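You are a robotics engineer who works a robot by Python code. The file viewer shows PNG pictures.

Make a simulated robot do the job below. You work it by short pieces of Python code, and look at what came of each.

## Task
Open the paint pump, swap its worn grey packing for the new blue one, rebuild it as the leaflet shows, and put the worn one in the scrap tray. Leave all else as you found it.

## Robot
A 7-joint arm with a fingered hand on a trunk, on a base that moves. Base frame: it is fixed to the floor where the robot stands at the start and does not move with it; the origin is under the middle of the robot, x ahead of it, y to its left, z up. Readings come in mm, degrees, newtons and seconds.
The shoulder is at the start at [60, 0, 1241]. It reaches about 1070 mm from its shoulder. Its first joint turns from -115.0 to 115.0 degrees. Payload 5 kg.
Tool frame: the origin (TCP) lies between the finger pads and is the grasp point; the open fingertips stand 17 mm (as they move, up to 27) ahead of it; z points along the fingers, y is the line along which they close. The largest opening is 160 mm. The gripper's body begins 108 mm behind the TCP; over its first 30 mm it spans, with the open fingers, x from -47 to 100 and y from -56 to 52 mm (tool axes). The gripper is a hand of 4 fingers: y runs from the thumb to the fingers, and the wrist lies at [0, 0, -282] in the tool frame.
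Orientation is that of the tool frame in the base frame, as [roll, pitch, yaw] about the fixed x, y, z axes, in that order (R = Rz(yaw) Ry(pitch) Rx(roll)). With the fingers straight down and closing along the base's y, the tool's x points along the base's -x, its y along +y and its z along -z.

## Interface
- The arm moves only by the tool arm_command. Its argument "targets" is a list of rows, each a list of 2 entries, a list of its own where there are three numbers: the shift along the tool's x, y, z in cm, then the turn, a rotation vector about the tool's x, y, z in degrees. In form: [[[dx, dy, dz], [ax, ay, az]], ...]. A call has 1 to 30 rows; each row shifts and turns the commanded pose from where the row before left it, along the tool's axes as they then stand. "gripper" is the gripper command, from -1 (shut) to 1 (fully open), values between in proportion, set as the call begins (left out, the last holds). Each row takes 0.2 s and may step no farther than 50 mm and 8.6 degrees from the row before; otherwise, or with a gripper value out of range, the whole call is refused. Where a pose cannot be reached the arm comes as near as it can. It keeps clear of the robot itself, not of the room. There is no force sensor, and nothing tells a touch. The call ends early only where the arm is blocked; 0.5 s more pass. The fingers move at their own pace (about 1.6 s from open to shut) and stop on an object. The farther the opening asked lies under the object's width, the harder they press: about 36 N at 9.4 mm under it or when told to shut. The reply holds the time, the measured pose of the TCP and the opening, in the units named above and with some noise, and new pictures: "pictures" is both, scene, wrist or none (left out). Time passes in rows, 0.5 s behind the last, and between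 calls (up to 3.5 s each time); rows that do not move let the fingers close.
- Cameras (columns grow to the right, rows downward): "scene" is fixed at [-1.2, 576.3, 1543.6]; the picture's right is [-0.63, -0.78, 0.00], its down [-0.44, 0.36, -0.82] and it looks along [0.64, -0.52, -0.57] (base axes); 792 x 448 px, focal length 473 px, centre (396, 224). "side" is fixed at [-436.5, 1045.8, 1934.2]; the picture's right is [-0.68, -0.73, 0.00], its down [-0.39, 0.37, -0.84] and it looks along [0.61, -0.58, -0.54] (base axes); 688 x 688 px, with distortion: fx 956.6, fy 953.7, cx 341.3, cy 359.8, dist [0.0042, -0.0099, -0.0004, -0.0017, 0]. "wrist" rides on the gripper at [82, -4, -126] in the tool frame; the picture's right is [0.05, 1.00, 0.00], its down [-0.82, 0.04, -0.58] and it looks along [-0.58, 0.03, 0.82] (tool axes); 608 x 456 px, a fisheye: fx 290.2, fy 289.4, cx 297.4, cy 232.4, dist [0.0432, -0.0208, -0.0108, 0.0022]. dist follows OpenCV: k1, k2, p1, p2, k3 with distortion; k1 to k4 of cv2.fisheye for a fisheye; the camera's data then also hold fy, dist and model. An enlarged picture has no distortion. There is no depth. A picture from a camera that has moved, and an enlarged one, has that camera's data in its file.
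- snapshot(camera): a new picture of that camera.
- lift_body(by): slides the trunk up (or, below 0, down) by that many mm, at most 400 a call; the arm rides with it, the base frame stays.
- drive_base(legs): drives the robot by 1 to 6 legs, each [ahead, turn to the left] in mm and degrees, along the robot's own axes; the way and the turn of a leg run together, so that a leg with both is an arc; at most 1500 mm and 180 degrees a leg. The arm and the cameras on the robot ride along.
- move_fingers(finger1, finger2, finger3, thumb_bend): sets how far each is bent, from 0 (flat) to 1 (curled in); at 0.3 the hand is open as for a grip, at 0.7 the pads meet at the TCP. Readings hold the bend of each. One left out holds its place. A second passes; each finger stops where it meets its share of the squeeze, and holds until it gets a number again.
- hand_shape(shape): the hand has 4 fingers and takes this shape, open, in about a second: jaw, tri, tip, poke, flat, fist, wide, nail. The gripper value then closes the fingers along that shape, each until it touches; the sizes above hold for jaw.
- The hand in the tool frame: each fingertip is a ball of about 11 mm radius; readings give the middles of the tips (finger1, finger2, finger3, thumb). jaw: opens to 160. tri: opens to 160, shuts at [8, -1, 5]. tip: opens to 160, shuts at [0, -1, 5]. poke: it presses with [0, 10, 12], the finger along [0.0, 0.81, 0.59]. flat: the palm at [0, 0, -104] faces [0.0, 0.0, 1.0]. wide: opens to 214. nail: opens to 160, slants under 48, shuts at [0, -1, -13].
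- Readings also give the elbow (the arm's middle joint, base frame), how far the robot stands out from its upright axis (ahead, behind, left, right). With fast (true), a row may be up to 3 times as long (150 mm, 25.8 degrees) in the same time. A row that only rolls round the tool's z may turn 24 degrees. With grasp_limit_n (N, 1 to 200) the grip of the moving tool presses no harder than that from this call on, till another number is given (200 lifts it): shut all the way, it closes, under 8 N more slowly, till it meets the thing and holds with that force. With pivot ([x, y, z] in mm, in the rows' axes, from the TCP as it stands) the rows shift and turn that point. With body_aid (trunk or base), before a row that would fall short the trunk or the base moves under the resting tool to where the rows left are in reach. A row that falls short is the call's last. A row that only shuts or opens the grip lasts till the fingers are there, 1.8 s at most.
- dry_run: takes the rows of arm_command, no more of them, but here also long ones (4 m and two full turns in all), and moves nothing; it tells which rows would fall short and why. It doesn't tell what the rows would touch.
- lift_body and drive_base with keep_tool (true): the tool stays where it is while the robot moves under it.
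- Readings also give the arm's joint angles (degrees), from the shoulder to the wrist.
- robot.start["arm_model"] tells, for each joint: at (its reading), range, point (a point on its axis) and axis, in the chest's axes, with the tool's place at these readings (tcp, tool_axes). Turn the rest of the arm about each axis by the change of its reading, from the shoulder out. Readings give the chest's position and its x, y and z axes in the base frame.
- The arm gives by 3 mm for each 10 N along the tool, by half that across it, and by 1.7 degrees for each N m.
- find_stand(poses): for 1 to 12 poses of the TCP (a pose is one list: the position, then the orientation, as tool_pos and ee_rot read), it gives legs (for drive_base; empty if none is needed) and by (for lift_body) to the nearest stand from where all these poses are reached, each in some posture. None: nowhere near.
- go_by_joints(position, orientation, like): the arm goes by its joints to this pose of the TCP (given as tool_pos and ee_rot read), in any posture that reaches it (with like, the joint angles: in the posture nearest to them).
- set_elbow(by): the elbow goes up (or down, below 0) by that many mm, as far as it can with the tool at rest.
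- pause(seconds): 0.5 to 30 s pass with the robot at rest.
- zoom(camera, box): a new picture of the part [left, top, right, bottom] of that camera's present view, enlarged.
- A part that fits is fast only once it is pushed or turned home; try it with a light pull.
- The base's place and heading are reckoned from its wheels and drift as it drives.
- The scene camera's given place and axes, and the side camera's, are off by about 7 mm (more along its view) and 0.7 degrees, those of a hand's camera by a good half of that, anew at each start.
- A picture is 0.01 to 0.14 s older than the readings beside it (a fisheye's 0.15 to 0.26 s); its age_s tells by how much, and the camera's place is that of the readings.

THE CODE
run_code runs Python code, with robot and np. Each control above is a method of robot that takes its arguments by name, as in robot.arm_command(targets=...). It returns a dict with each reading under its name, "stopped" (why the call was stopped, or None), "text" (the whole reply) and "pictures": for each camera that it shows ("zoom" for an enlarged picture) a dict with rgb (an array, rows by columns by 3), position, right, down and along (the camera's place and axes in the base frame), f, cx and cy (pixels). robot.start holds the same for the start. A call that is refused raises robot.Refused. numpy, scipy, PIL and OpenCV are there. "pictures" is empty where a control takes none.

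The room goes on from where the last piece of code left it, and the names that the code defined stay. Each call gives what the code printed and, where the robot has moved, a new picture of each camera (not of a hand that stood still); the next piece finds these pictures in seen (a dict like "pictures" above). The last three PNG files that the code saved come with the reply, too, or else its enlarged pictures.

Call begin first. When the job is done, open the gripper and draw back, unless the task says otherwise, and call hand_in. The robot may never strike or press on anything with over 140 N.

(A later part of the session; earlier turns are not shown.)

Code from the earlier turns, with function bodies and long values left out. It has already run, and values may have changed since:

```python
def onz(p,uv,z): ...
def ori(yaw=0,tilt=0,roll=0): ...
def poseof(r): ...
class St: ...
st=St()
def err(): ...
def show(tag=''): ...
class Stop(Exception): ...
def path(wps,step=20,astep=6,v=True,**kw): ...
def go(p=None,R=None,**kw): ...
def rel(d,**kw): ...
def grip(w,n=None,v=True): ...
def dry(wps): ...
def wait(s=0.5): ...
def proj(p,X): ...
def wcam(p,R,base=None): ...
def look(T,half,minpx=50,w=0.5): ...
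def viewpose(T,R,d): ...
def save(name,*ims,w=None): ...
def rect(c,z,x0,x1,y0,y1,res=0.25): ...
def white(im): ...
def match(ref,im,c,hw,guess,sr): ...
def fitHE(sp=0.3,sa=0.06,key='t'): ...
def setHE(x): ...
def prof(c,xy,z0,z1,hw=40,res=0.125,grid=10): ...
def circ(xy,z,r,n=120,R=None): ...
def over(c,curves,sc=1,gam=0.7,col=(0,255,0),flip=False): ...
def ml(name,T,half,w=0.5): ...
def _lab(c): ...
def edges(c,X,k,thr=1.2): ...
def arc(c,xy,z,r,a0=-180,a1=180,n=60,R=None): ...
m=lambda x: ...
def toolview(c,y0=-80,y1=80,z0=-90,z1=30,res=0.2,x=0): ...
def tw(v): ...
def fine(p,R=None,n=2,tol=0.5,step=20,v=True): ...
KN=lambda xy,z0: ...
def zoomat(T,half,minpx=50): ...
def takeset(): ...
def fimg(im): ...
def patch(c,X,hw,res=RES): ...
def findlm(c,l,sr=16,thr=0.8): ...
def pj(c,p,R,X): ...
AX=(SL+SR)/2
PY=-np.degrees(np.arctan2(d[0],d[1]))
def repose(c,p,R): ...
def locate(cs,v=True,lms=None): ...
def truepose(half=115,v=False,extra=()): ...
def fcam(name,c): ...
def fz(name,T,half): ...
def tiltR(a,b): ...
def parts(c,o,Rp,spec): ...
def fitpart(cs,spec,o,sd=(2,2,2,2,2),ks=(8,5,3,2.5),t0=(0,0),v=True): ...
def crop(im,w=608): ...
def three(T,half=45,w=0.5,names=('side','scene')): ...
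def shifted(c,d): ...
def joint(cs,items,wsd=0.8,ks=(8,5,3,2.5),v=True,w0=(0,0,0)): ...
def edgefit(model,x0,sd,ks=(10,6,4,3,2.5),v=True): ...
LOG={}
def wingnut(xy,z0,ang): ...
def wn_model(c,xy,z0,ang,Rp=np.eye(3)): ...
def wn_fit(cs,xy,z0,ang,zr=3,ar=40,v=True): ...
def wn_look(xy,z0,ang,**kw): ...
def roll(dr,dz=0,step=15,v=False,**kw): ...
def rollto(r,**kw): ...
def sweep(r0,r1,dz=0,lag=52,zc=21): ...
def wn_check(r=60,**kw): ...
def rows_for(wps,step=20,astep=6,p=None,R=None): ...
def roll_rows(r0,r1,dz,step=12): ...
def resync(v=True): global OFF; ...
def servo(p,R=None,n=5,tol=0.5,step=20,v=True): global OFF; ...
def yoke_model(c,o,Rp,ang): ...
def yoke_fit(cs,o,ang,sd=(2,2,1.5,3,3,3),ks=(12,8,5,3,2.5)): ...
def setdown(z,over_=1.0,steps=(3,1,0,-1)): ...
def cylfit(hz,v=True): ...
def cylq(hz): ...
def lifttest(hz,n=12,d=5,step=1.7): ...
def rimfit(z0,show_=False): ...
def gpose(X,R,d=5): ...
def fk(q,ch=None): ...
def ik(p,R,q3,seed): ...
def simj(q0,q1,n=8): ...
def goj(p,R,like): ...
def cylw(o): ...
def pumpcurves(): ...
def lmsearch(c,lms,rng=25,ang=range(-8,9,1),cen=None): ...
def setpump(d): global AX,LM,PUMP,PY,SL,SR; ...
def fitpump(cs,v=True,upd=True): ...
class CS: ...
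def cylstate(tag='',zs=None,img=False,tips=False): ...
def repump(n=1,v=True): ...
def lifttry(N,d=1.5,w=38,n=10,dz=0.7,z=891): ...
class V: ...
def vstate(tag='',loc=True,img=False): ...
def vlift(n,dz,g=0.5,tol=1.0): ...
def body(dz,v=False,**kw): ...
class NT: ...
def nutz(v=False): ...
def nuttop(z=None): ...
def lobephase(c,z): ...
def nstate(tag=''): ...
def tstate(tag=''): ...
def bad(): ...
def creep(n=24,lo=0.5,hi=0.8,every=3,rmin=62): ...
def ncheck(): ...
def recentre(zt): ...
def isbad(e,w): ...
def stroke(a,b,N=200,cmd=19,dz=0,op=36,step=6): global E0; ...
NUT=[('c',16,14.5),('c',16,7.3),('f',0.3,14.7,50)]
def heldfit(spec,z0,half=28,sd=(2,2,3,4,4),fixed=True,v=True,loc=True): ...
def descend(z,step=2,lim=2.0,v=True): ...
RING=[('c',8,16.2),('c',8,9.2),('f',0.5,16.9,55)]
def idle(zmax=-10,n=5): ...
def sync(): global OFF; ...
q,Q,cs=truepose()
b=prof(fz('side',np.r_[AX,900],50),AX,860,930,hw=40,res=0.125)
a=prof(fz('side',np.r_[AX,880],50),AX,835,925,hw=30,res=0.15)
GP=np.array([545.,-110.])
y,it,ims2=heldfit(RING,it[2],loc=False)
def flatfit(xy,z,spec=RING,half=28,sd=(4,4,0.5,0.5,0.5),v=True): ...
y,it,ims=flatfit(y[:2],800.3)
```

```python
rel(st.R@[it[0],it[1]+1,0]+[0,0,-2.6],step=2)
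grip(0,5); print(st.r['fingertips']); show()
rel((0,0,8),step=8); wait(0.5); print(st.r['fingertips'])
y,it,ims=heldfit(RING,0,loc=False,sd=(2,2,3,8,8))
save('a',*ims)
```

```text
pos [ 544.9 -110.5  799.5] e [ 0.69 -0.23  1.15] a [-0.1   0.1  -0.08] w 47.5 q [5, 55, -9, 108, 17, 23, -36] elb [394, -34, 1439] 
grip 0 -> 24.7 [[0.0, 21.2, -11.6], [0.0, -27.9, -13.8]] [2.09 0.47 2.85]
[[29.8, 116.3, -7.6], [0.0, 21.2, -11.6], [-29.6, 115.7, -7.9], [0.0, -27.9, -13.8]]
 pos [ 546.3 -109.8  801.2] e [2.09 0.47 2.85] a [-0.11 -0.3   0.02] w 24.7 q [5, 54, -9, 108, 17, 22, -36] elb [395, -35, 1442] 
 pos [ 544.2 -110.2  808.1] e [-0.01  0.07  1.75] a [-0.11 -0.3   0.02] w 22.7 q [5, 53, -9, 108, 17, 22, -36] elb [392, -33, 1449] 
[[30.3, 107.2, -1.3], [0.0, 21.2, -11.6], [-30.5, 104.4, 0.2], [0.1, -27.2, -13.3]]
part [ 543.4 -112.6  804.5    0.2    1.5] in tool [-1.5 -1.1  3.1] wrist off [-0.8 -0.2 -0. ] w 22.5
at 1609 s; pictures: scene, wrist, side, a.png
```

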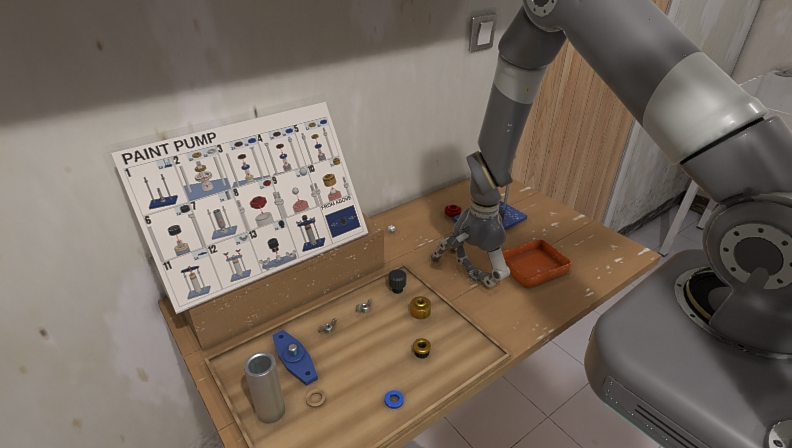

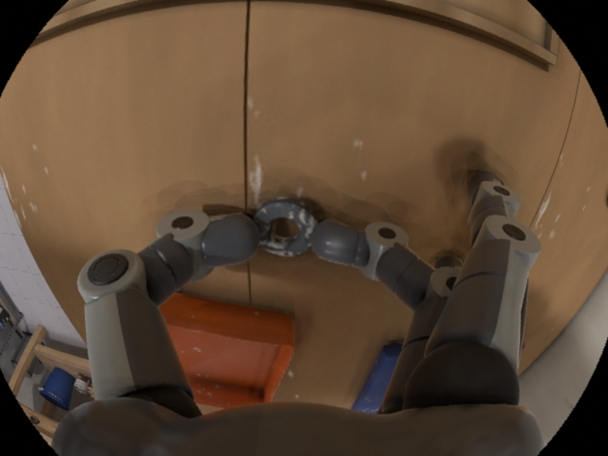

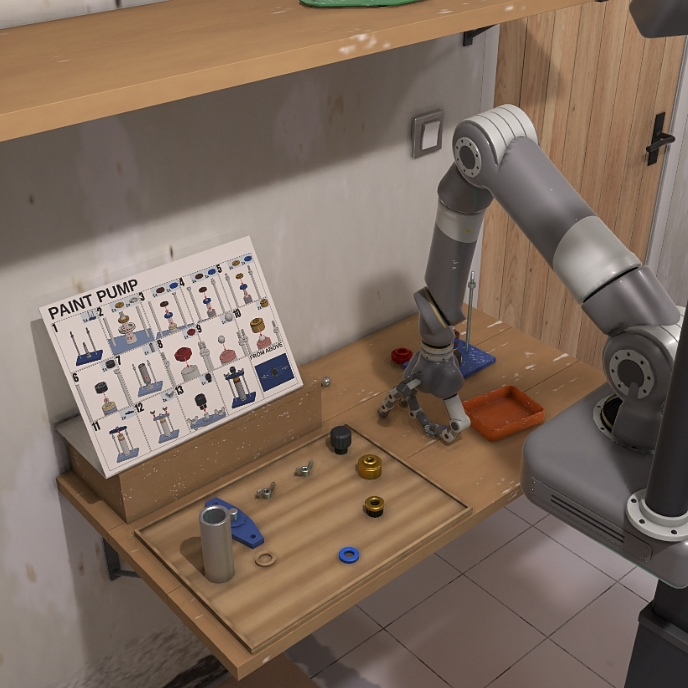

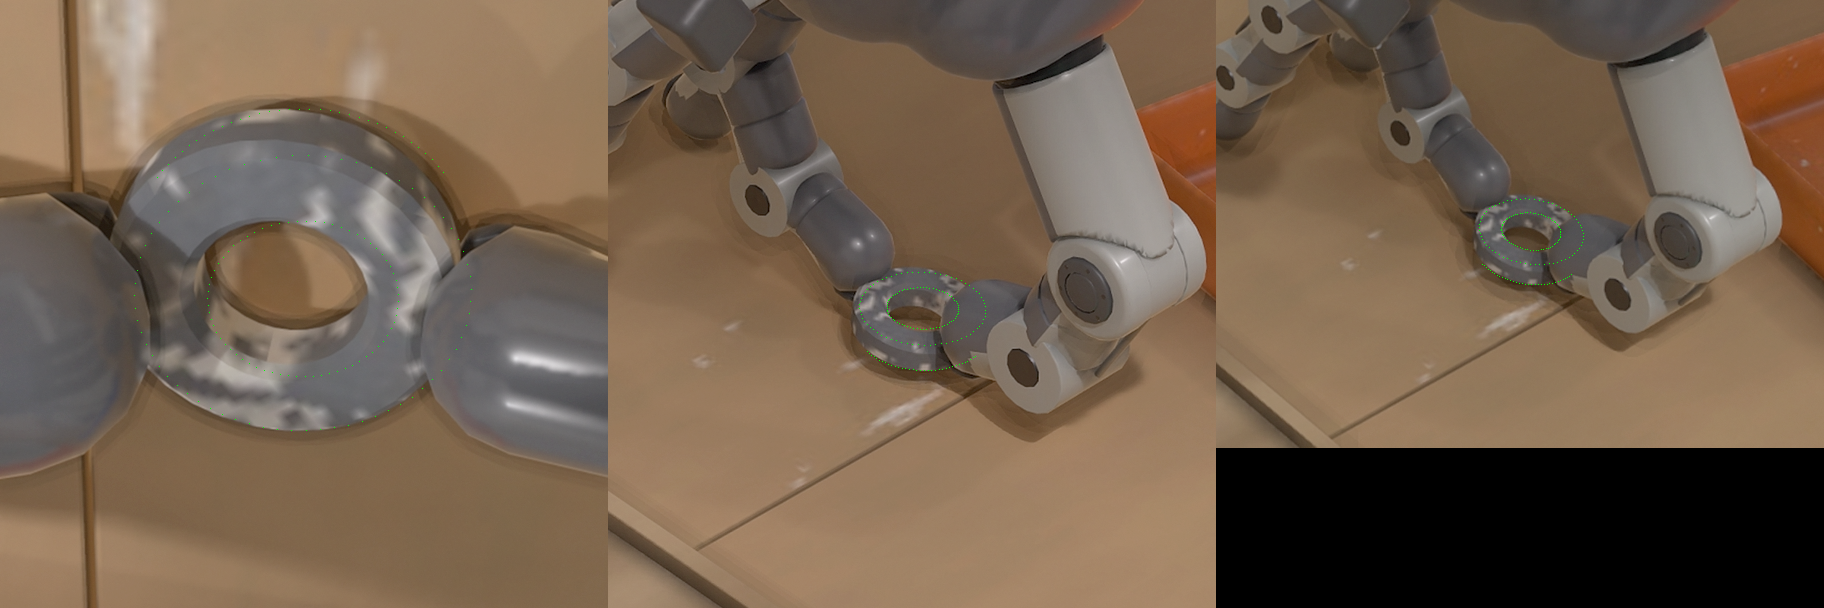

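```python
rel((0,0,16),step=8,v=False); rel((0,20,0),step=20,v=False); rel((0,-20,0),step=20,v=False); wait(1)
y,it,ims=heldfit(RING,3,loc=False,sd=(2,2,3,8,8))
idle(); rel((0,0,-(y[2]-800.8)),step=4,v=False)
grip(46); wait(0.5); y,it,ims2=flatfit(y[:2],800.3); LOG['greyx']=y
rel((0,0,60),step=10,v=False)
save('a',*ims)
```

```text
part [ 543.4 -111.8  818.5   -2.4    2.4] in tool [-1.7 -1.2  3.7] wrist off [-0.9 -1.   0.6] w 22.5
idle [[29.5, 122.6, -13.8], [-29.7, 125.4, -15.4]]
grip 46 -> 46.5 [[-0.5, 32.4, -10.7], [0.0, -35.9, -14.6]] [-0.01  1.27  0.75]
part [ 541.2 -109.   800.2    0.1    0.2] in tool [-0.2 -3.3  4.9] wrist off [ 0.3  0.2 -0.2] w 46.5
at 1620 s; pictures: scene, wrist, side, a.png
```

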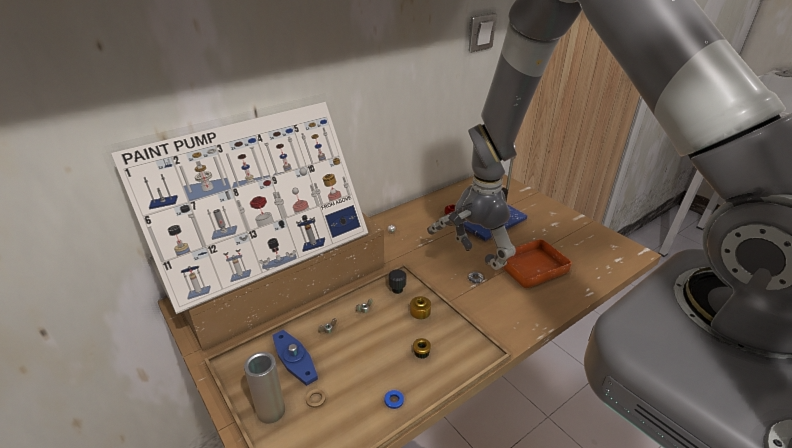

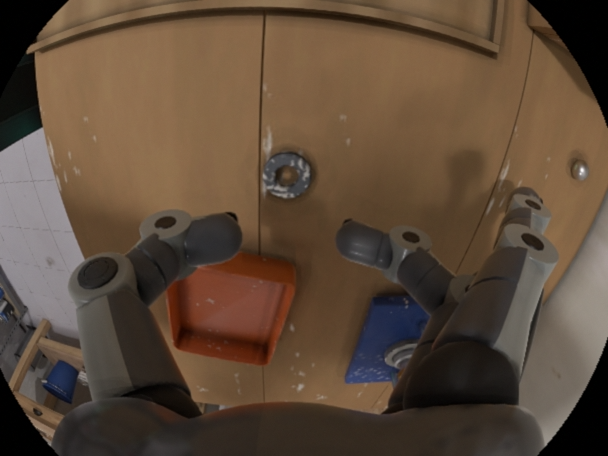

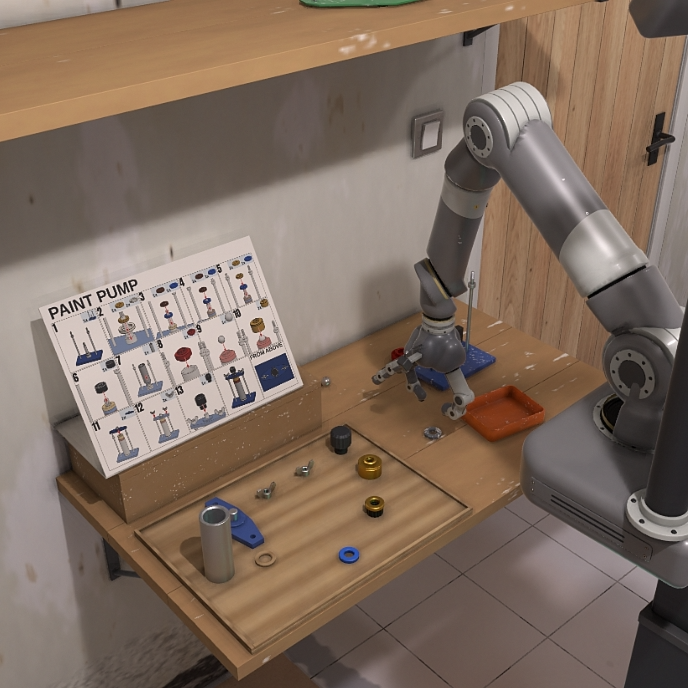

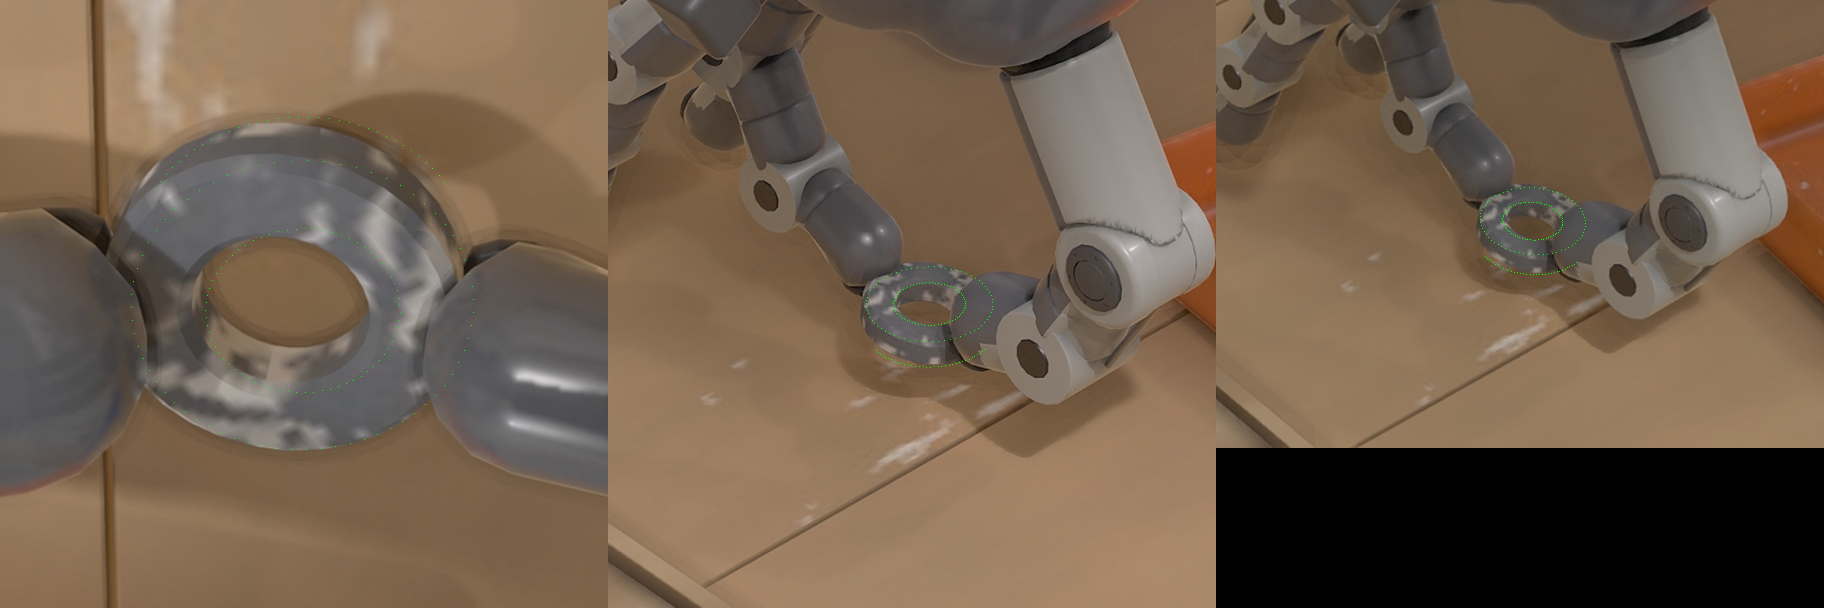

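```python
BP=np.array([403.5,248.7])
go((520,-60,920),step=20,v=False); go((430,240,920),step=25)
dry([((430,240,920),ori(PY,0,10)),((*BP,810),ori(PY,0,0))])
rollto(0); show()
go((*BP,860),step=15); go((*BP,822),step=8)
y,it,ims=flatfit(BP,807.7)
save('a',*ims)
```

```text
pos [432.8 241.9 918.7] e [ 2.77  1.94 -1.25] a [-0.1   0.   -0.08] w 46.5 q [-49, 35, -18, 122, 16, 30, 6] elb [239, 183, 1540] 
every row is in reach
fingertips at the last pose, as now bent (base frame): [[377.0, 374.0, 825.0], [405.0, 282.0, 821.0], [437.0, 373.0, 825.0], [403.0, 213.0, 823.0]]
 pos [431.3 239.  920.2] e [ 1.27 -0.96  0.25] a [-0.1   0.    0.02] w 46.5 q [-29, 34, 5, 123, -14, 28, -57] elb [274, 122, 1546] 
 pos [402.4 249.8 860.7] e [-1.14  1.08  0.75] a [-0.    0.   -0.18] w 46.5 q [-33, 41, 3, 124, -12, 18, -50] elb [298, 158, 1511] 
 pos [403.1 249.1 822.2] e [-0.44  0.38  0.25] a [-0.    0.   -0.18] w 46.5 q [-34, 47, 2, 122, -12, 13, -48] elb [316, 173, 1484] 
part [407.1 246.3 807.8  -0.   -0.1] in tool [-4.  -2.2 14.8] wrist off [ 0.  -0.6  0.1] w 46.5
at 1630 s; pictures: scene, wrist, side, a.png
```

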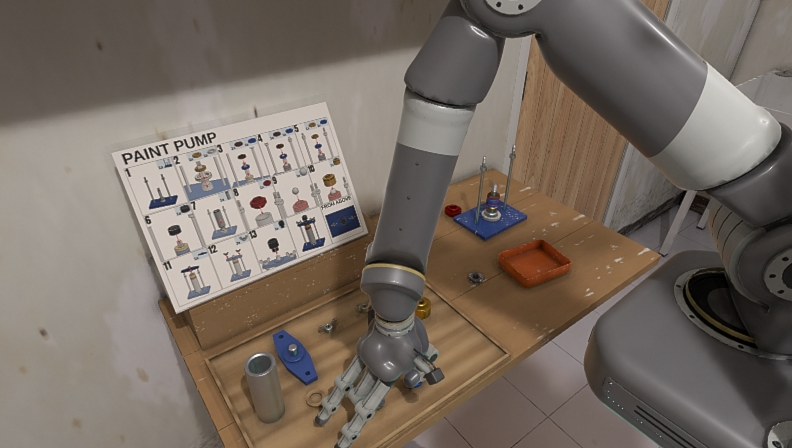

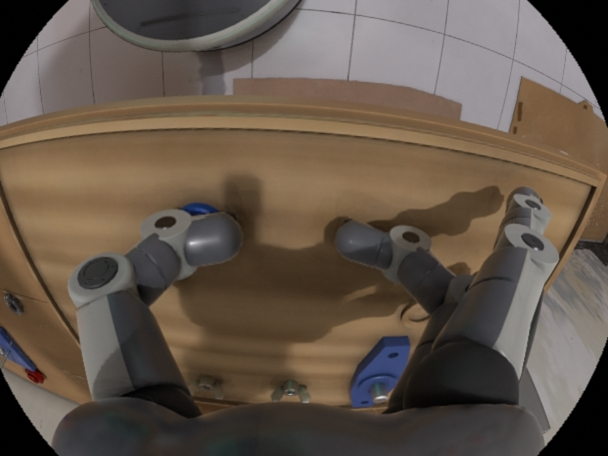

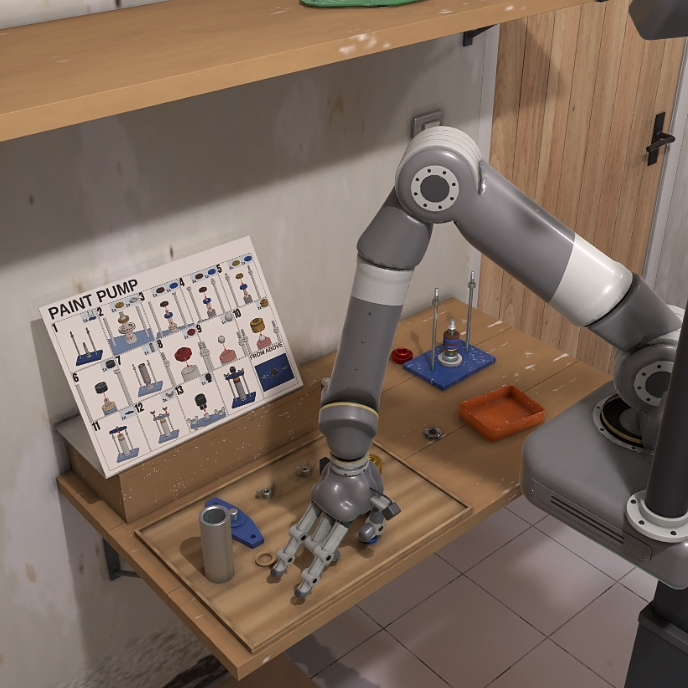

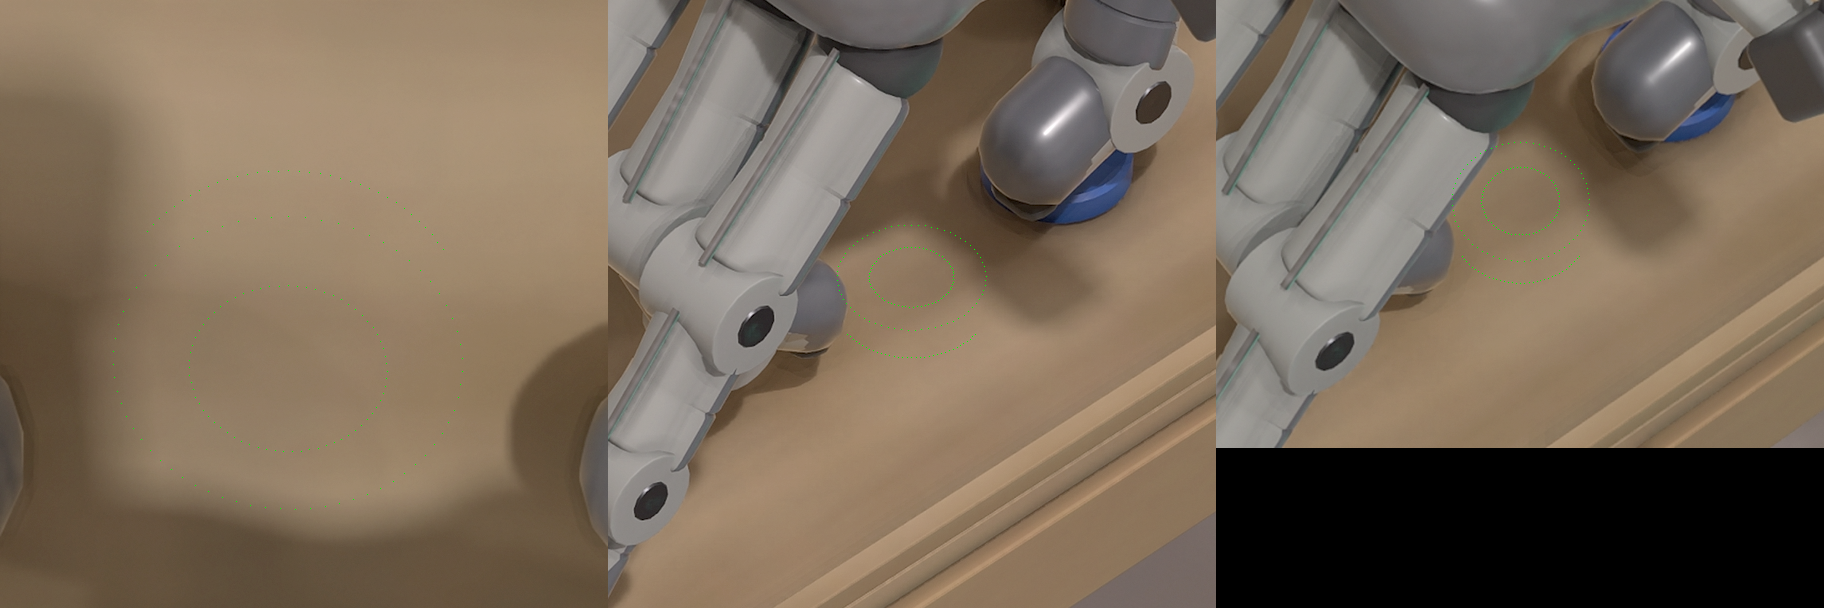

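```python
import inspect
print(st.p, st.roll)
rel([0,0,45]); wait(0.6) if 'wait' in globals() else None
print(RING,NUT)
```

```text
[403.54 248.72 821.95] 0.0
 pos [403.8 248.  866.6] e [ 0.26 -0.72 -0.35] a [ 0.1  -0.1  -0.18] w 46.5 q [-34, 40, 3, 124, -11, 18, -51] elb [294, 156, 1516] 
[('c', 8, 16.2), ('c', 8, 9.2), ('f', 0.5, 16.9, 55)] [('c', 16, 14.5), ('c', 16, 7.3), ('f', 0.3, 14.7, 50)]
at 1632 s; pictures: scene, wrist, side
```

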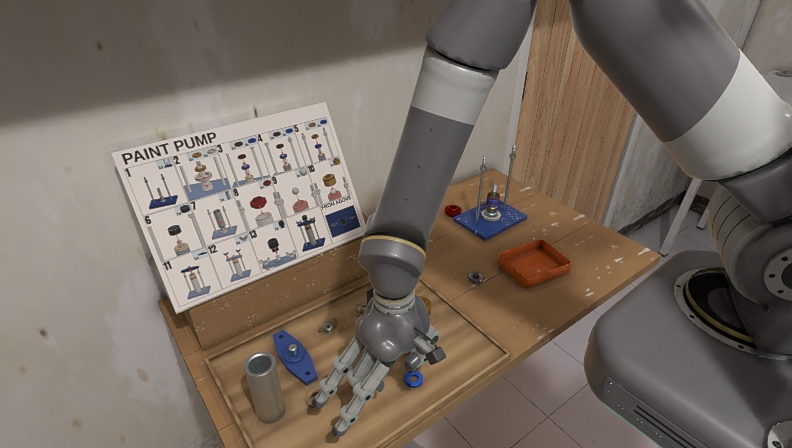

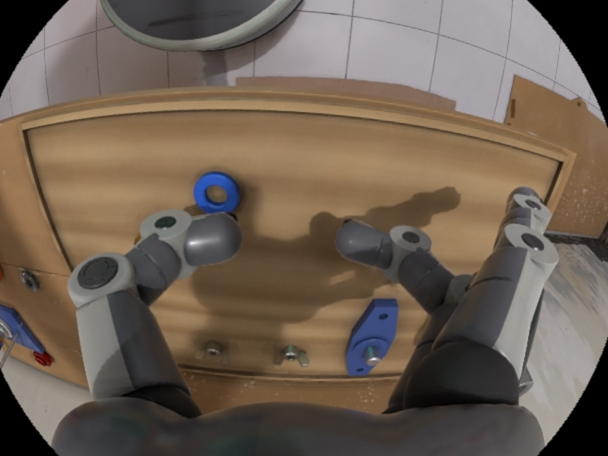

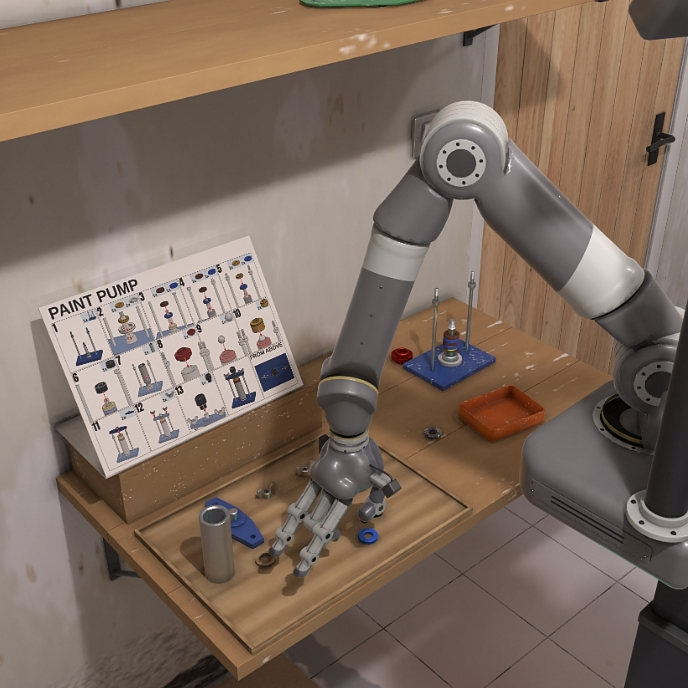

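```python
print(onz(seen['wrist'],217,192,815.7) if False else '')
print(LOG)
```

```text
{'knob': (array([619.7,  64.6, 843.8]), array([[-1.  , -0.09, -0.  ],
       [-0.09,  1.  ,  0.  ],
       [-0.  , -0.  , -1.  ]])), 'wnL': (array([615.02, 159.98, 824.49]), array([[-1.  ,  0.05, -0.  ],
       [ 0.05,  1.  ,  0.  ],
       [-0.  , -0.  , -1.  ]])), 'wnLx': array([616.47, 159.22, 807.51,  94.41]), 'wnR': (array([614.96, 249.96, 828.09]), array([[-1.  ,  0.05, -0.  ],
       [ 0.05,  1.  ,  0.  ],
       [-0.  , -0.  , -1.  ]])), 'yoke': (array([594.99, 340.02, 840.49]), array([[-1.  ,  0.05, -0.  ],
       [ 0.05,  1.  ,  0.  ],
       [-0.  , -0.  , -1.  ]])), 'yoke_img': {'position': array([512.54, 343.45, 969.52]), 'right': array([-0.,  1.,  0.]), 'down': array([0.82, 0.  , 0.57]), 'along': array([ 0.57,  0.  , -0.82]), 'f': 607.8, 'cx': 321.6, 'cy': 389.1, 'age_s': 0.247, 'rgb': array([[[129, 102,  72],
        [130, 103,  74],
        [130, 102,  74],
        ...,
        [134, 109,  83],
        [133, 109,  82],
        [132, 108,  81]],

       [[130, 103,  74],
        [129, 101,  73],
        [130, 102,  73],
        ...,
        [133, 109,  82],
        [133, 108,  81],
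        [133, 108,  81]],

       [[129, 101,  73],
        [129, 101,  73],
        [129, 101,  73],
        ...,
        [133, 108,  81],
        [133, 108,  81],
        [134, 109,  82]],

       ...,

       [[ 58,  54,  53],
        [ 57,  53,  53],
        [ 56,  53,  52],
        ...,
        [ 30,  27,  22],
        [ 46,  42,  36],
        [ 50,  46,  39]],

       [[ 57,  53,  53],
        [ 57,  53,  52],
        [ 57,  53,  52],
        ...,
        [ 26,  23,  19],
        [ 44,  41,  35],
        [ 52,  47,  41]],

       [[ 56,  53,  54],
        [ 57,  54,  53],
        [ 58,  54,  52],
        ...,
        [ 26,  23,  19],
        [ 40,  37,  32],
        [ 50,  46,  40]]], shape=(608, 608, 3), dtype=uint8), 'raw': {'position': array([516. , 338.3, 965.5]), 'right': array([-0.01,  1.  ,  0.  ]), 'down': array([0.82, 0.  , 0.58]), 'along': array([ 0.58,  0.01, -0.82])}, 'tp': array([597. , 340.3, 841. ]), 'tR': array([[-1.  ,  0.04, -0.  ],
       [ 0.04,  1.  ,  0.  ],
       [ 0.  ,  0.  , -1.  ]]), 'cp': array([594.99, 340.02, 838.49]), 'cR': array([[-1.  ,  0.05, -0.  ],
       [ 0.05,  1.  ,  0.  ],
       [-0.  , -0.  , -1.  ]]), 'q': array([ -2.7,  72.1,  48.1,  80.7, -77.5,  64. , -38. ])}, 'cage': (array([534.98,  70.01, 829.99]), array([[-1.  ,  0.05, -0.  ],
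       [ 0.05,  1.  ,  0.  ],
       [-0.  , -0.  , -1.  ]])), 'cage_img': {'position': array([451.69,  73.02, 959.32]), 'right': array([-0.,  1.,  0.]), 'down': array([0.82, 0.  , 0.57]), 'along': array([ 0.57,  0.  , -0.82]), 'f': 1027.1, 'cx': 332.9, 'cy': 368.0, 'age_s': 0.234, 'rgb': array([[[129, 102,  72],
        [129, 101,  72],
        [129, 102,  73],
        ...,
        [155, 126,  92],
        [157, 129,  94],
        [155, 126,  92]],

       [[131, 103,  74],
        [130, 102,  73],
        [130, 102,  74],
        ...,
        [157, 128,  94],
        [158, 128,  95],
        [157, 127,  94]],

       [[131, 102,  75],
        [128, 100,  72],
        [130, 103,  74],
        ...,
        [156, 127,  94],
        [156, 128,  95],
        [155, 126,  93]],

       ...,

       [[ 58,  39,  21],
        [ 57,  38,  20],
        [ 56,  37,  19],
        ...,
        [ 80,  61,  41],
        [ 79,  59,  39],
        [ 79,  59,  40]],

       [[ 58,  39,  21],
        [ 58,  39,  21],
        [ 56,  38,  20],
        ...,
        [ 79,  60,  39],
        [ 78,  59,  39],
        [ 78,  58,  39]],

       [[ 61,  40,  23],
        [ 59,  39,  22],
        [ 57,  38,  20],
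        ...,
        [ 79,  59,  39],
        [ 78,  58,  39],
        [ 78,  59,  40]]], shape=(608, 608, 3), dtype=uint8), 'raw': {'position': array([453.8,  67.9, 956.1]), 'right': array([-0.01,  1.  ,  0.  ]), 'down': array([0.82, 0.  , 0.58]), 'along': array([ 0.58,  0.01, -0.82])}, 'tp': array([536.6,  69.7, 831.1]), 'tR': array([[-1.  ,  0.05,  0.  ],
       [ 0.05,  1.  ,  0.  ],
       [-0.  ,  0.  , -1.  ]]), 'cp': array([534.98,  70.01, 829.99]), 'cR': array([[-1.  ,  0.05, -0.  ],
       [ 0.05,  1.  ,  0.  ],
       [-0.  , -0.  , -1.  ]]), 'q': array([  1.4,  48.5,  11.2, 112.9, -30.1,  24. , -64.8])}, 'cagex': array([537.06,  69.09, 809.04,  -0.  ,   0.01]), 'cyl': (array([519.96, 424.99, 921.33]), array([[ 0.01,  1.  ,  0.  ],
       [ 1.  , -0.01,  0.  ],
       [ 0.  ,  0.  , -1.  ]])), 'cyl_top': array([520.97, 426.27, 934.71]), 'cylx': array([522.27, 426.87, 807.46,  -0.08,  -0.51]), 'nut': (array([454.98, 140.04, 805.63]), array([[ 0.02,  1.  ,  0.  ],
       [ 1.  , -0.02,  0.  ],
       [ 0.  ,  0.  , -1.  ]])), 'nutx': array([453.09, 140.12, 807.75,   0.06,   0.18]), 'gland': (array([453.8, 140.8, 815.5]), array([[ 0.02,  1.  ,  0.  ],
       [ 1.  , -0.02,  0.  ],
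       [ 0.  ,  0.  , -1.  ]])), 'glandx': array([453.07, 140.69, 824.29,   0.82,   0.45]), 'greyx': array([ 541.18, -108.98,  800.24,    0.13,    0.19])}
at 1632 s; pictures: none, as the robot has not moved
```

```python
a=robot.zoom(camera='scene',box=[205,120,335,200]); b=robot.zoom(camera='scene',box=[120,140,250,220]); c=robot.zoom(camera='scene',box=[140,160,370,310])
```

```text
at 1632 s; pictures: 2767_zoom.png, 2768_zoom.png, 2769_zoom.png
```

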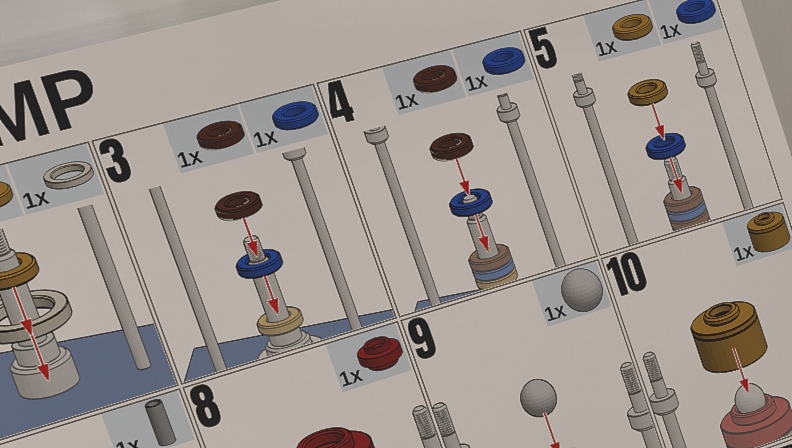

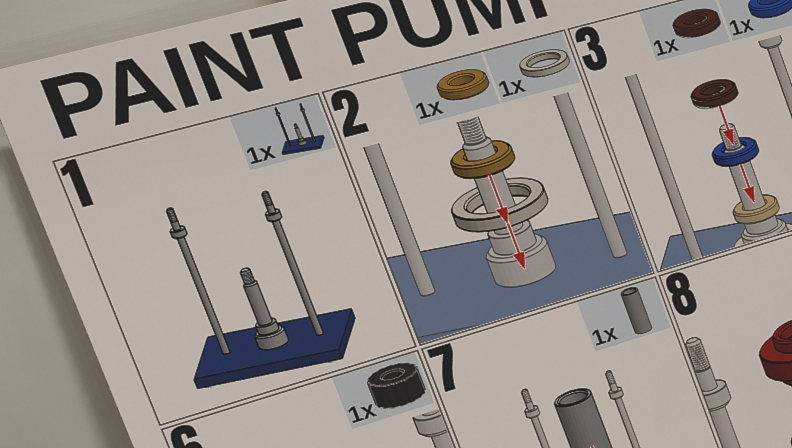

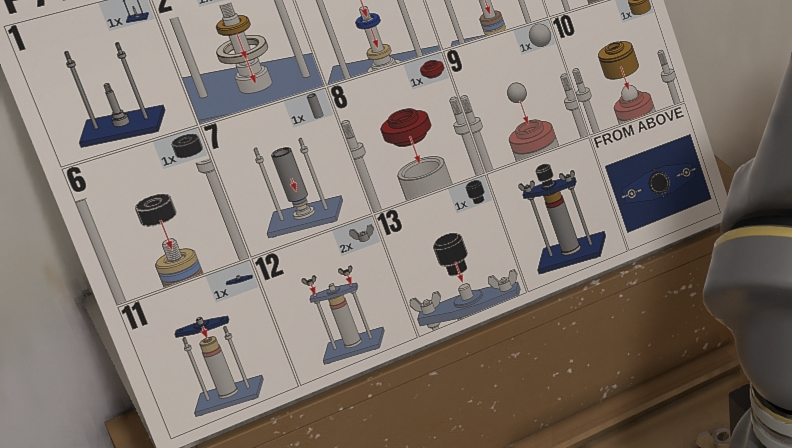

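```python
p,R=poseof(st.r)
c=look((400,195,812),40); print(onz(c,(304,304),815))
print(onz(fcam('side',seen['side']),(368,534),815.7), onz(fcam('scene',seen['scene']),(413,378),815.7))
xy=onz(fcam('side',seen['side']),(368,534),815.7)[:2]
y,it,ims=flatfit(xy,807.8); save('a',*ims)
```

```text
[394.48 192.14 815.  ]
[415.33 193.87 815.7 ] [414.6  195.64 815.7 ]
part [414.7 194.  807.6   0.2   0.1] in tool [-12.1 -54.2  58.5] wrist off [ 0.2  0.5 -0.2] w 46.5
at 1633 s; pictures: scene, wrist, side, a.png
```

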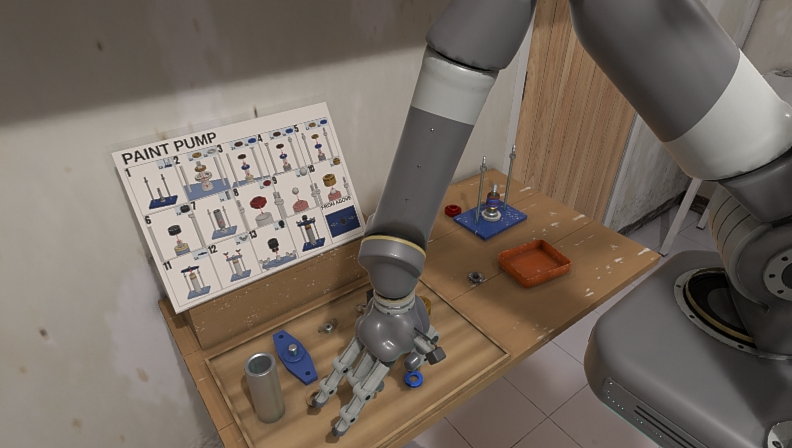

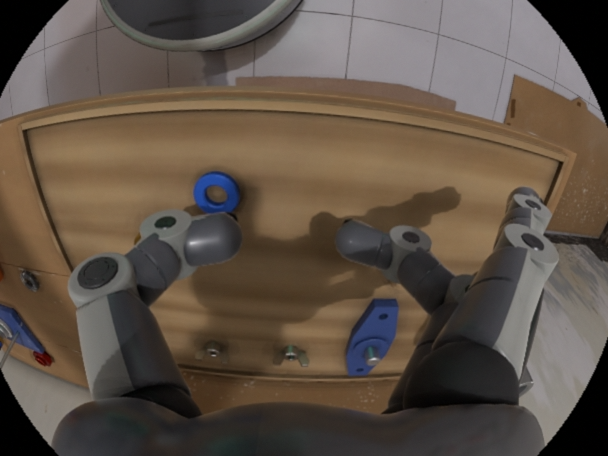

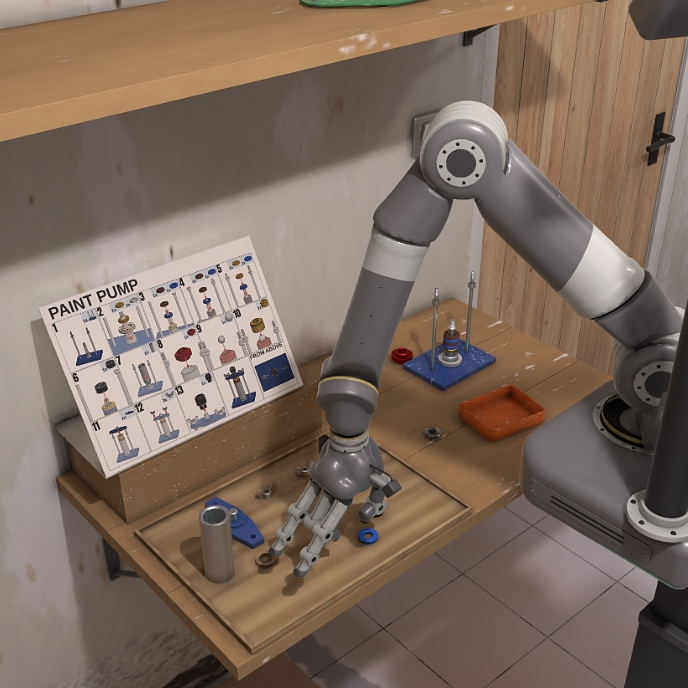

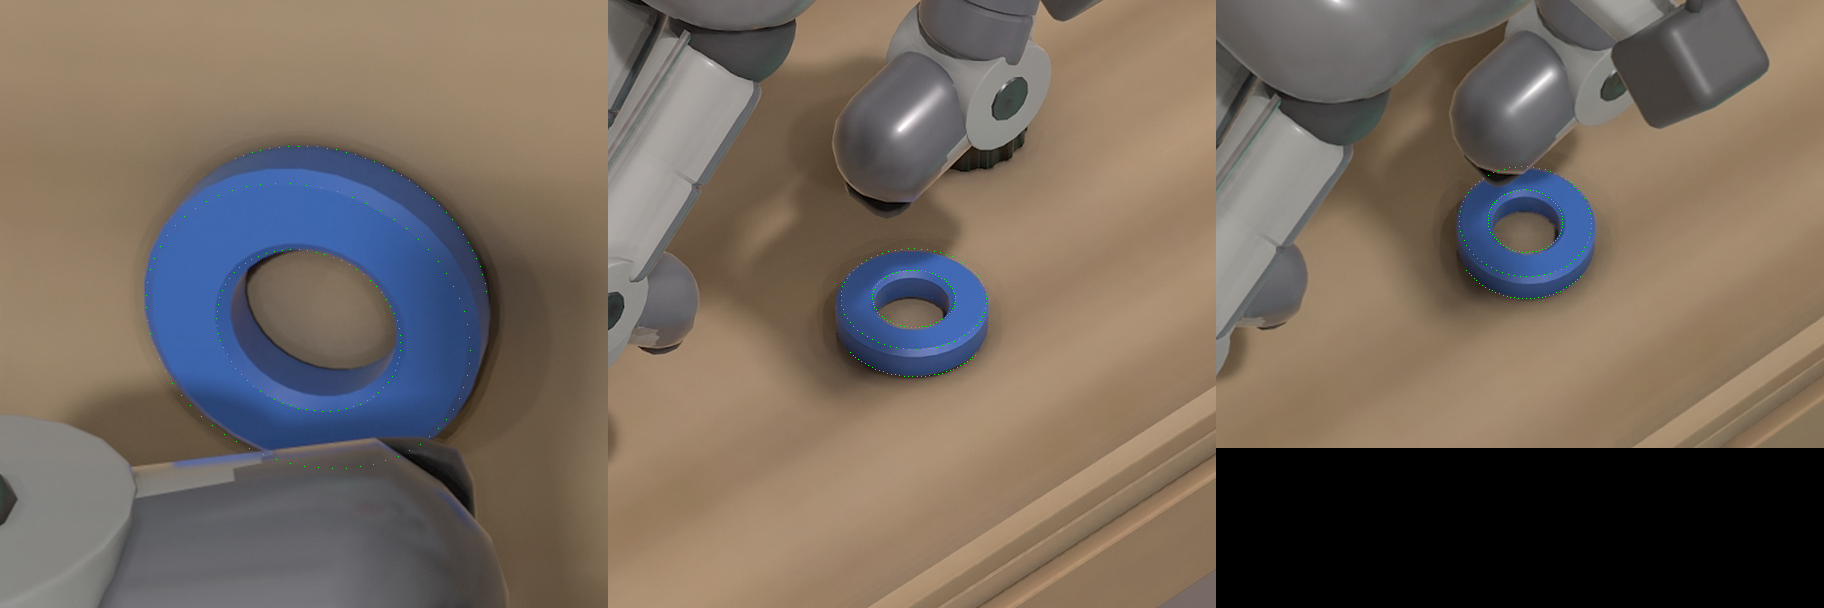

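```python
B0=np.array([414.7,194.0])
go([*B0,866],ori(0,0,20)); st.roll=20
go([*B0,820],step=10)
y,it,ims=flatfit(B0,807.8); save('a',*ims)
print(st.r['fingertips'])
```

```text
pos [415.1 193.3 866.5] e [ 0.45 -0.69  0.55] a [ 0.09 -0.03  0.1 ] w 46.5 q [-28, 39, 0, 128, -5, 15, -45] elb [301, 130, 1522] 
 pos [415.6 194.7 820.1] e [0.95 0.71 0.15] a [ 0.  -0.   0.2] w 46.5 q [-28, 46, 0, 125, -4, 10, -43] elb [329, 150, 1481] 
part [414.6 194.3 807.9   0.1   0.2] in tool [ 0.5 -0.4 11.6] wrist off [-0.5 -0.3 -0.7] w 46.5
[[30.6, 125.3, -15.1], [-0.5, 32.4, -10.7], [-29.7, 125.0, -14.5], [-0.2, -36.1, -13.2]]
at 1636 s; pictures: scene, wrist, side, a.png
```

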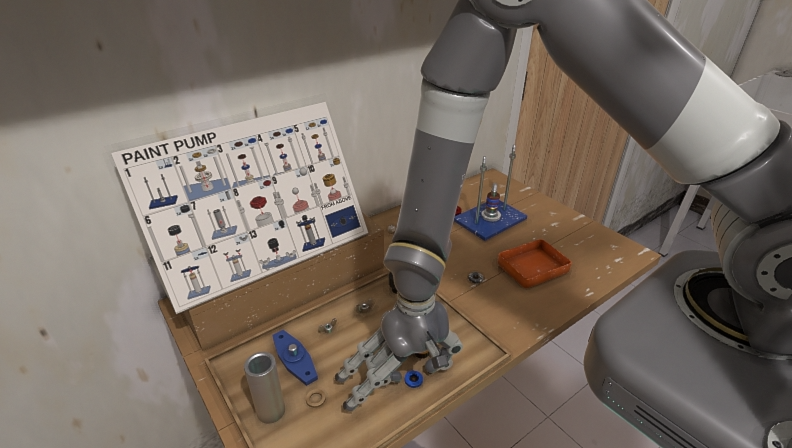

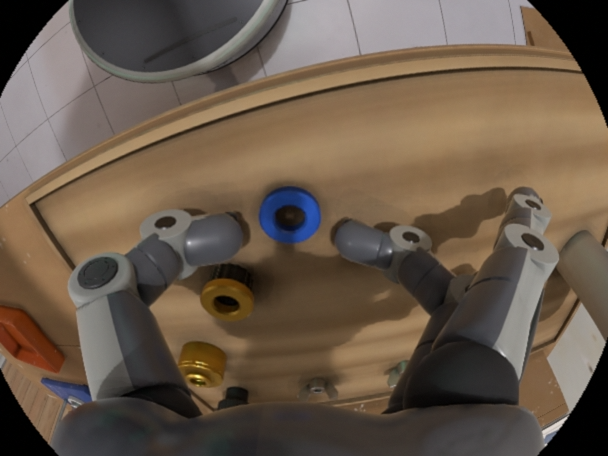

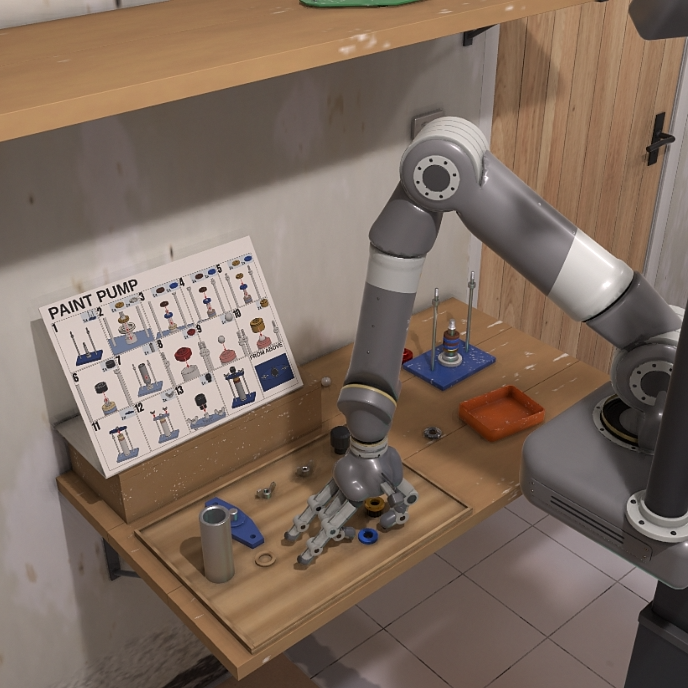

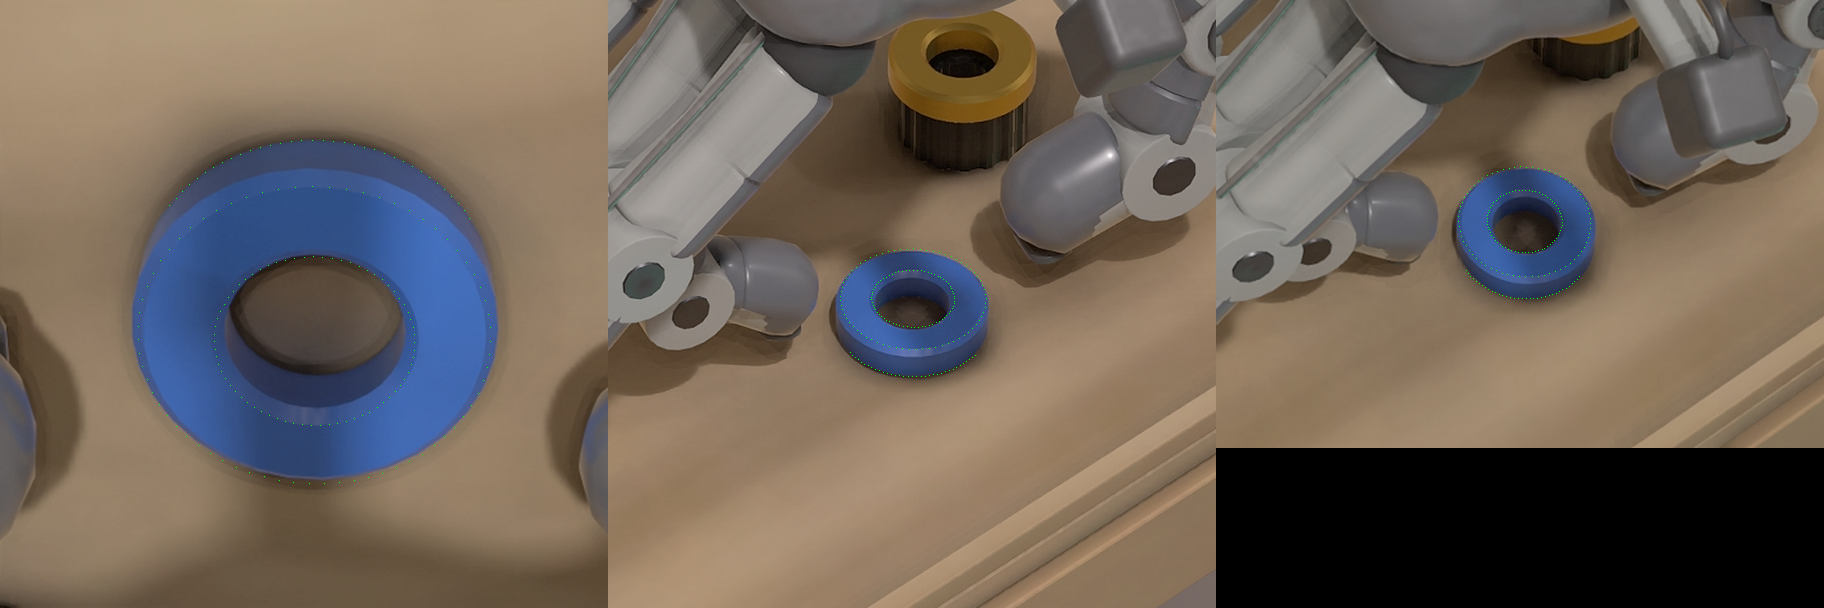

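```python
rel(st.R@[0.4,0.8,0]+[0,0,-5],v=False); wait(0.5); print(st.p,err(),np.array(st.r['fingertips'])[[1,3]].tolist())
for i in range(4):
    rel([0,0,-1.2],v=False); wait(0.5); print(np.round(st.p,1),np.round(err()[0],1),np.round(err()[1],2),np.array(st.r['fingertips'])[[1,3]].tolist())
y,it,ims=flatfit(B0,807.8); save('a',*ims)
```

```text
[414.55 194.88 814.95] (array([ 0.35, -0.68,  1.15]), array([ 0. , -0. ,  0.2])) [[-0.5, 32.4, -10.7], [-0.2, -36.1, -13.2]]
[414.5 194.9 813.8] [ 0.5 -0.8  0.4] [ 0.  -0.   0.2] [[-0.5, 32.4, -10.7], [-0.2, -36.1, -13.2]]
[414.5 194.9 812.6] [ 0.7 -0.6  0.4] [ 0.  -0.   0.2] [[-0.5, 32.4, -10.7], [-0.2, -36.1, -13.2]]
[414.5 194.9 811.4] [-1.  -1.5 -0.3] [ 0.  -0.   0.2] [[-0.5, 32.4, -10.7], [-0.2, -36.1, -13.2]]
[414.5 194.9 810.2] [0.6 0.5 0.2] [ 0.  -0.   0.2] [[-0.5, 32.4, -10.7], [-0.2, -36.1, -13.2]]
part [414.6 194.3 807.9   0.1   0.2] in tool [ 0.3 -0.9  2.1] wrist off [ 0.1 -0.4 -0.4] w 46.5
at 1641 s; pictures: scene, wrist, side, a.png
```

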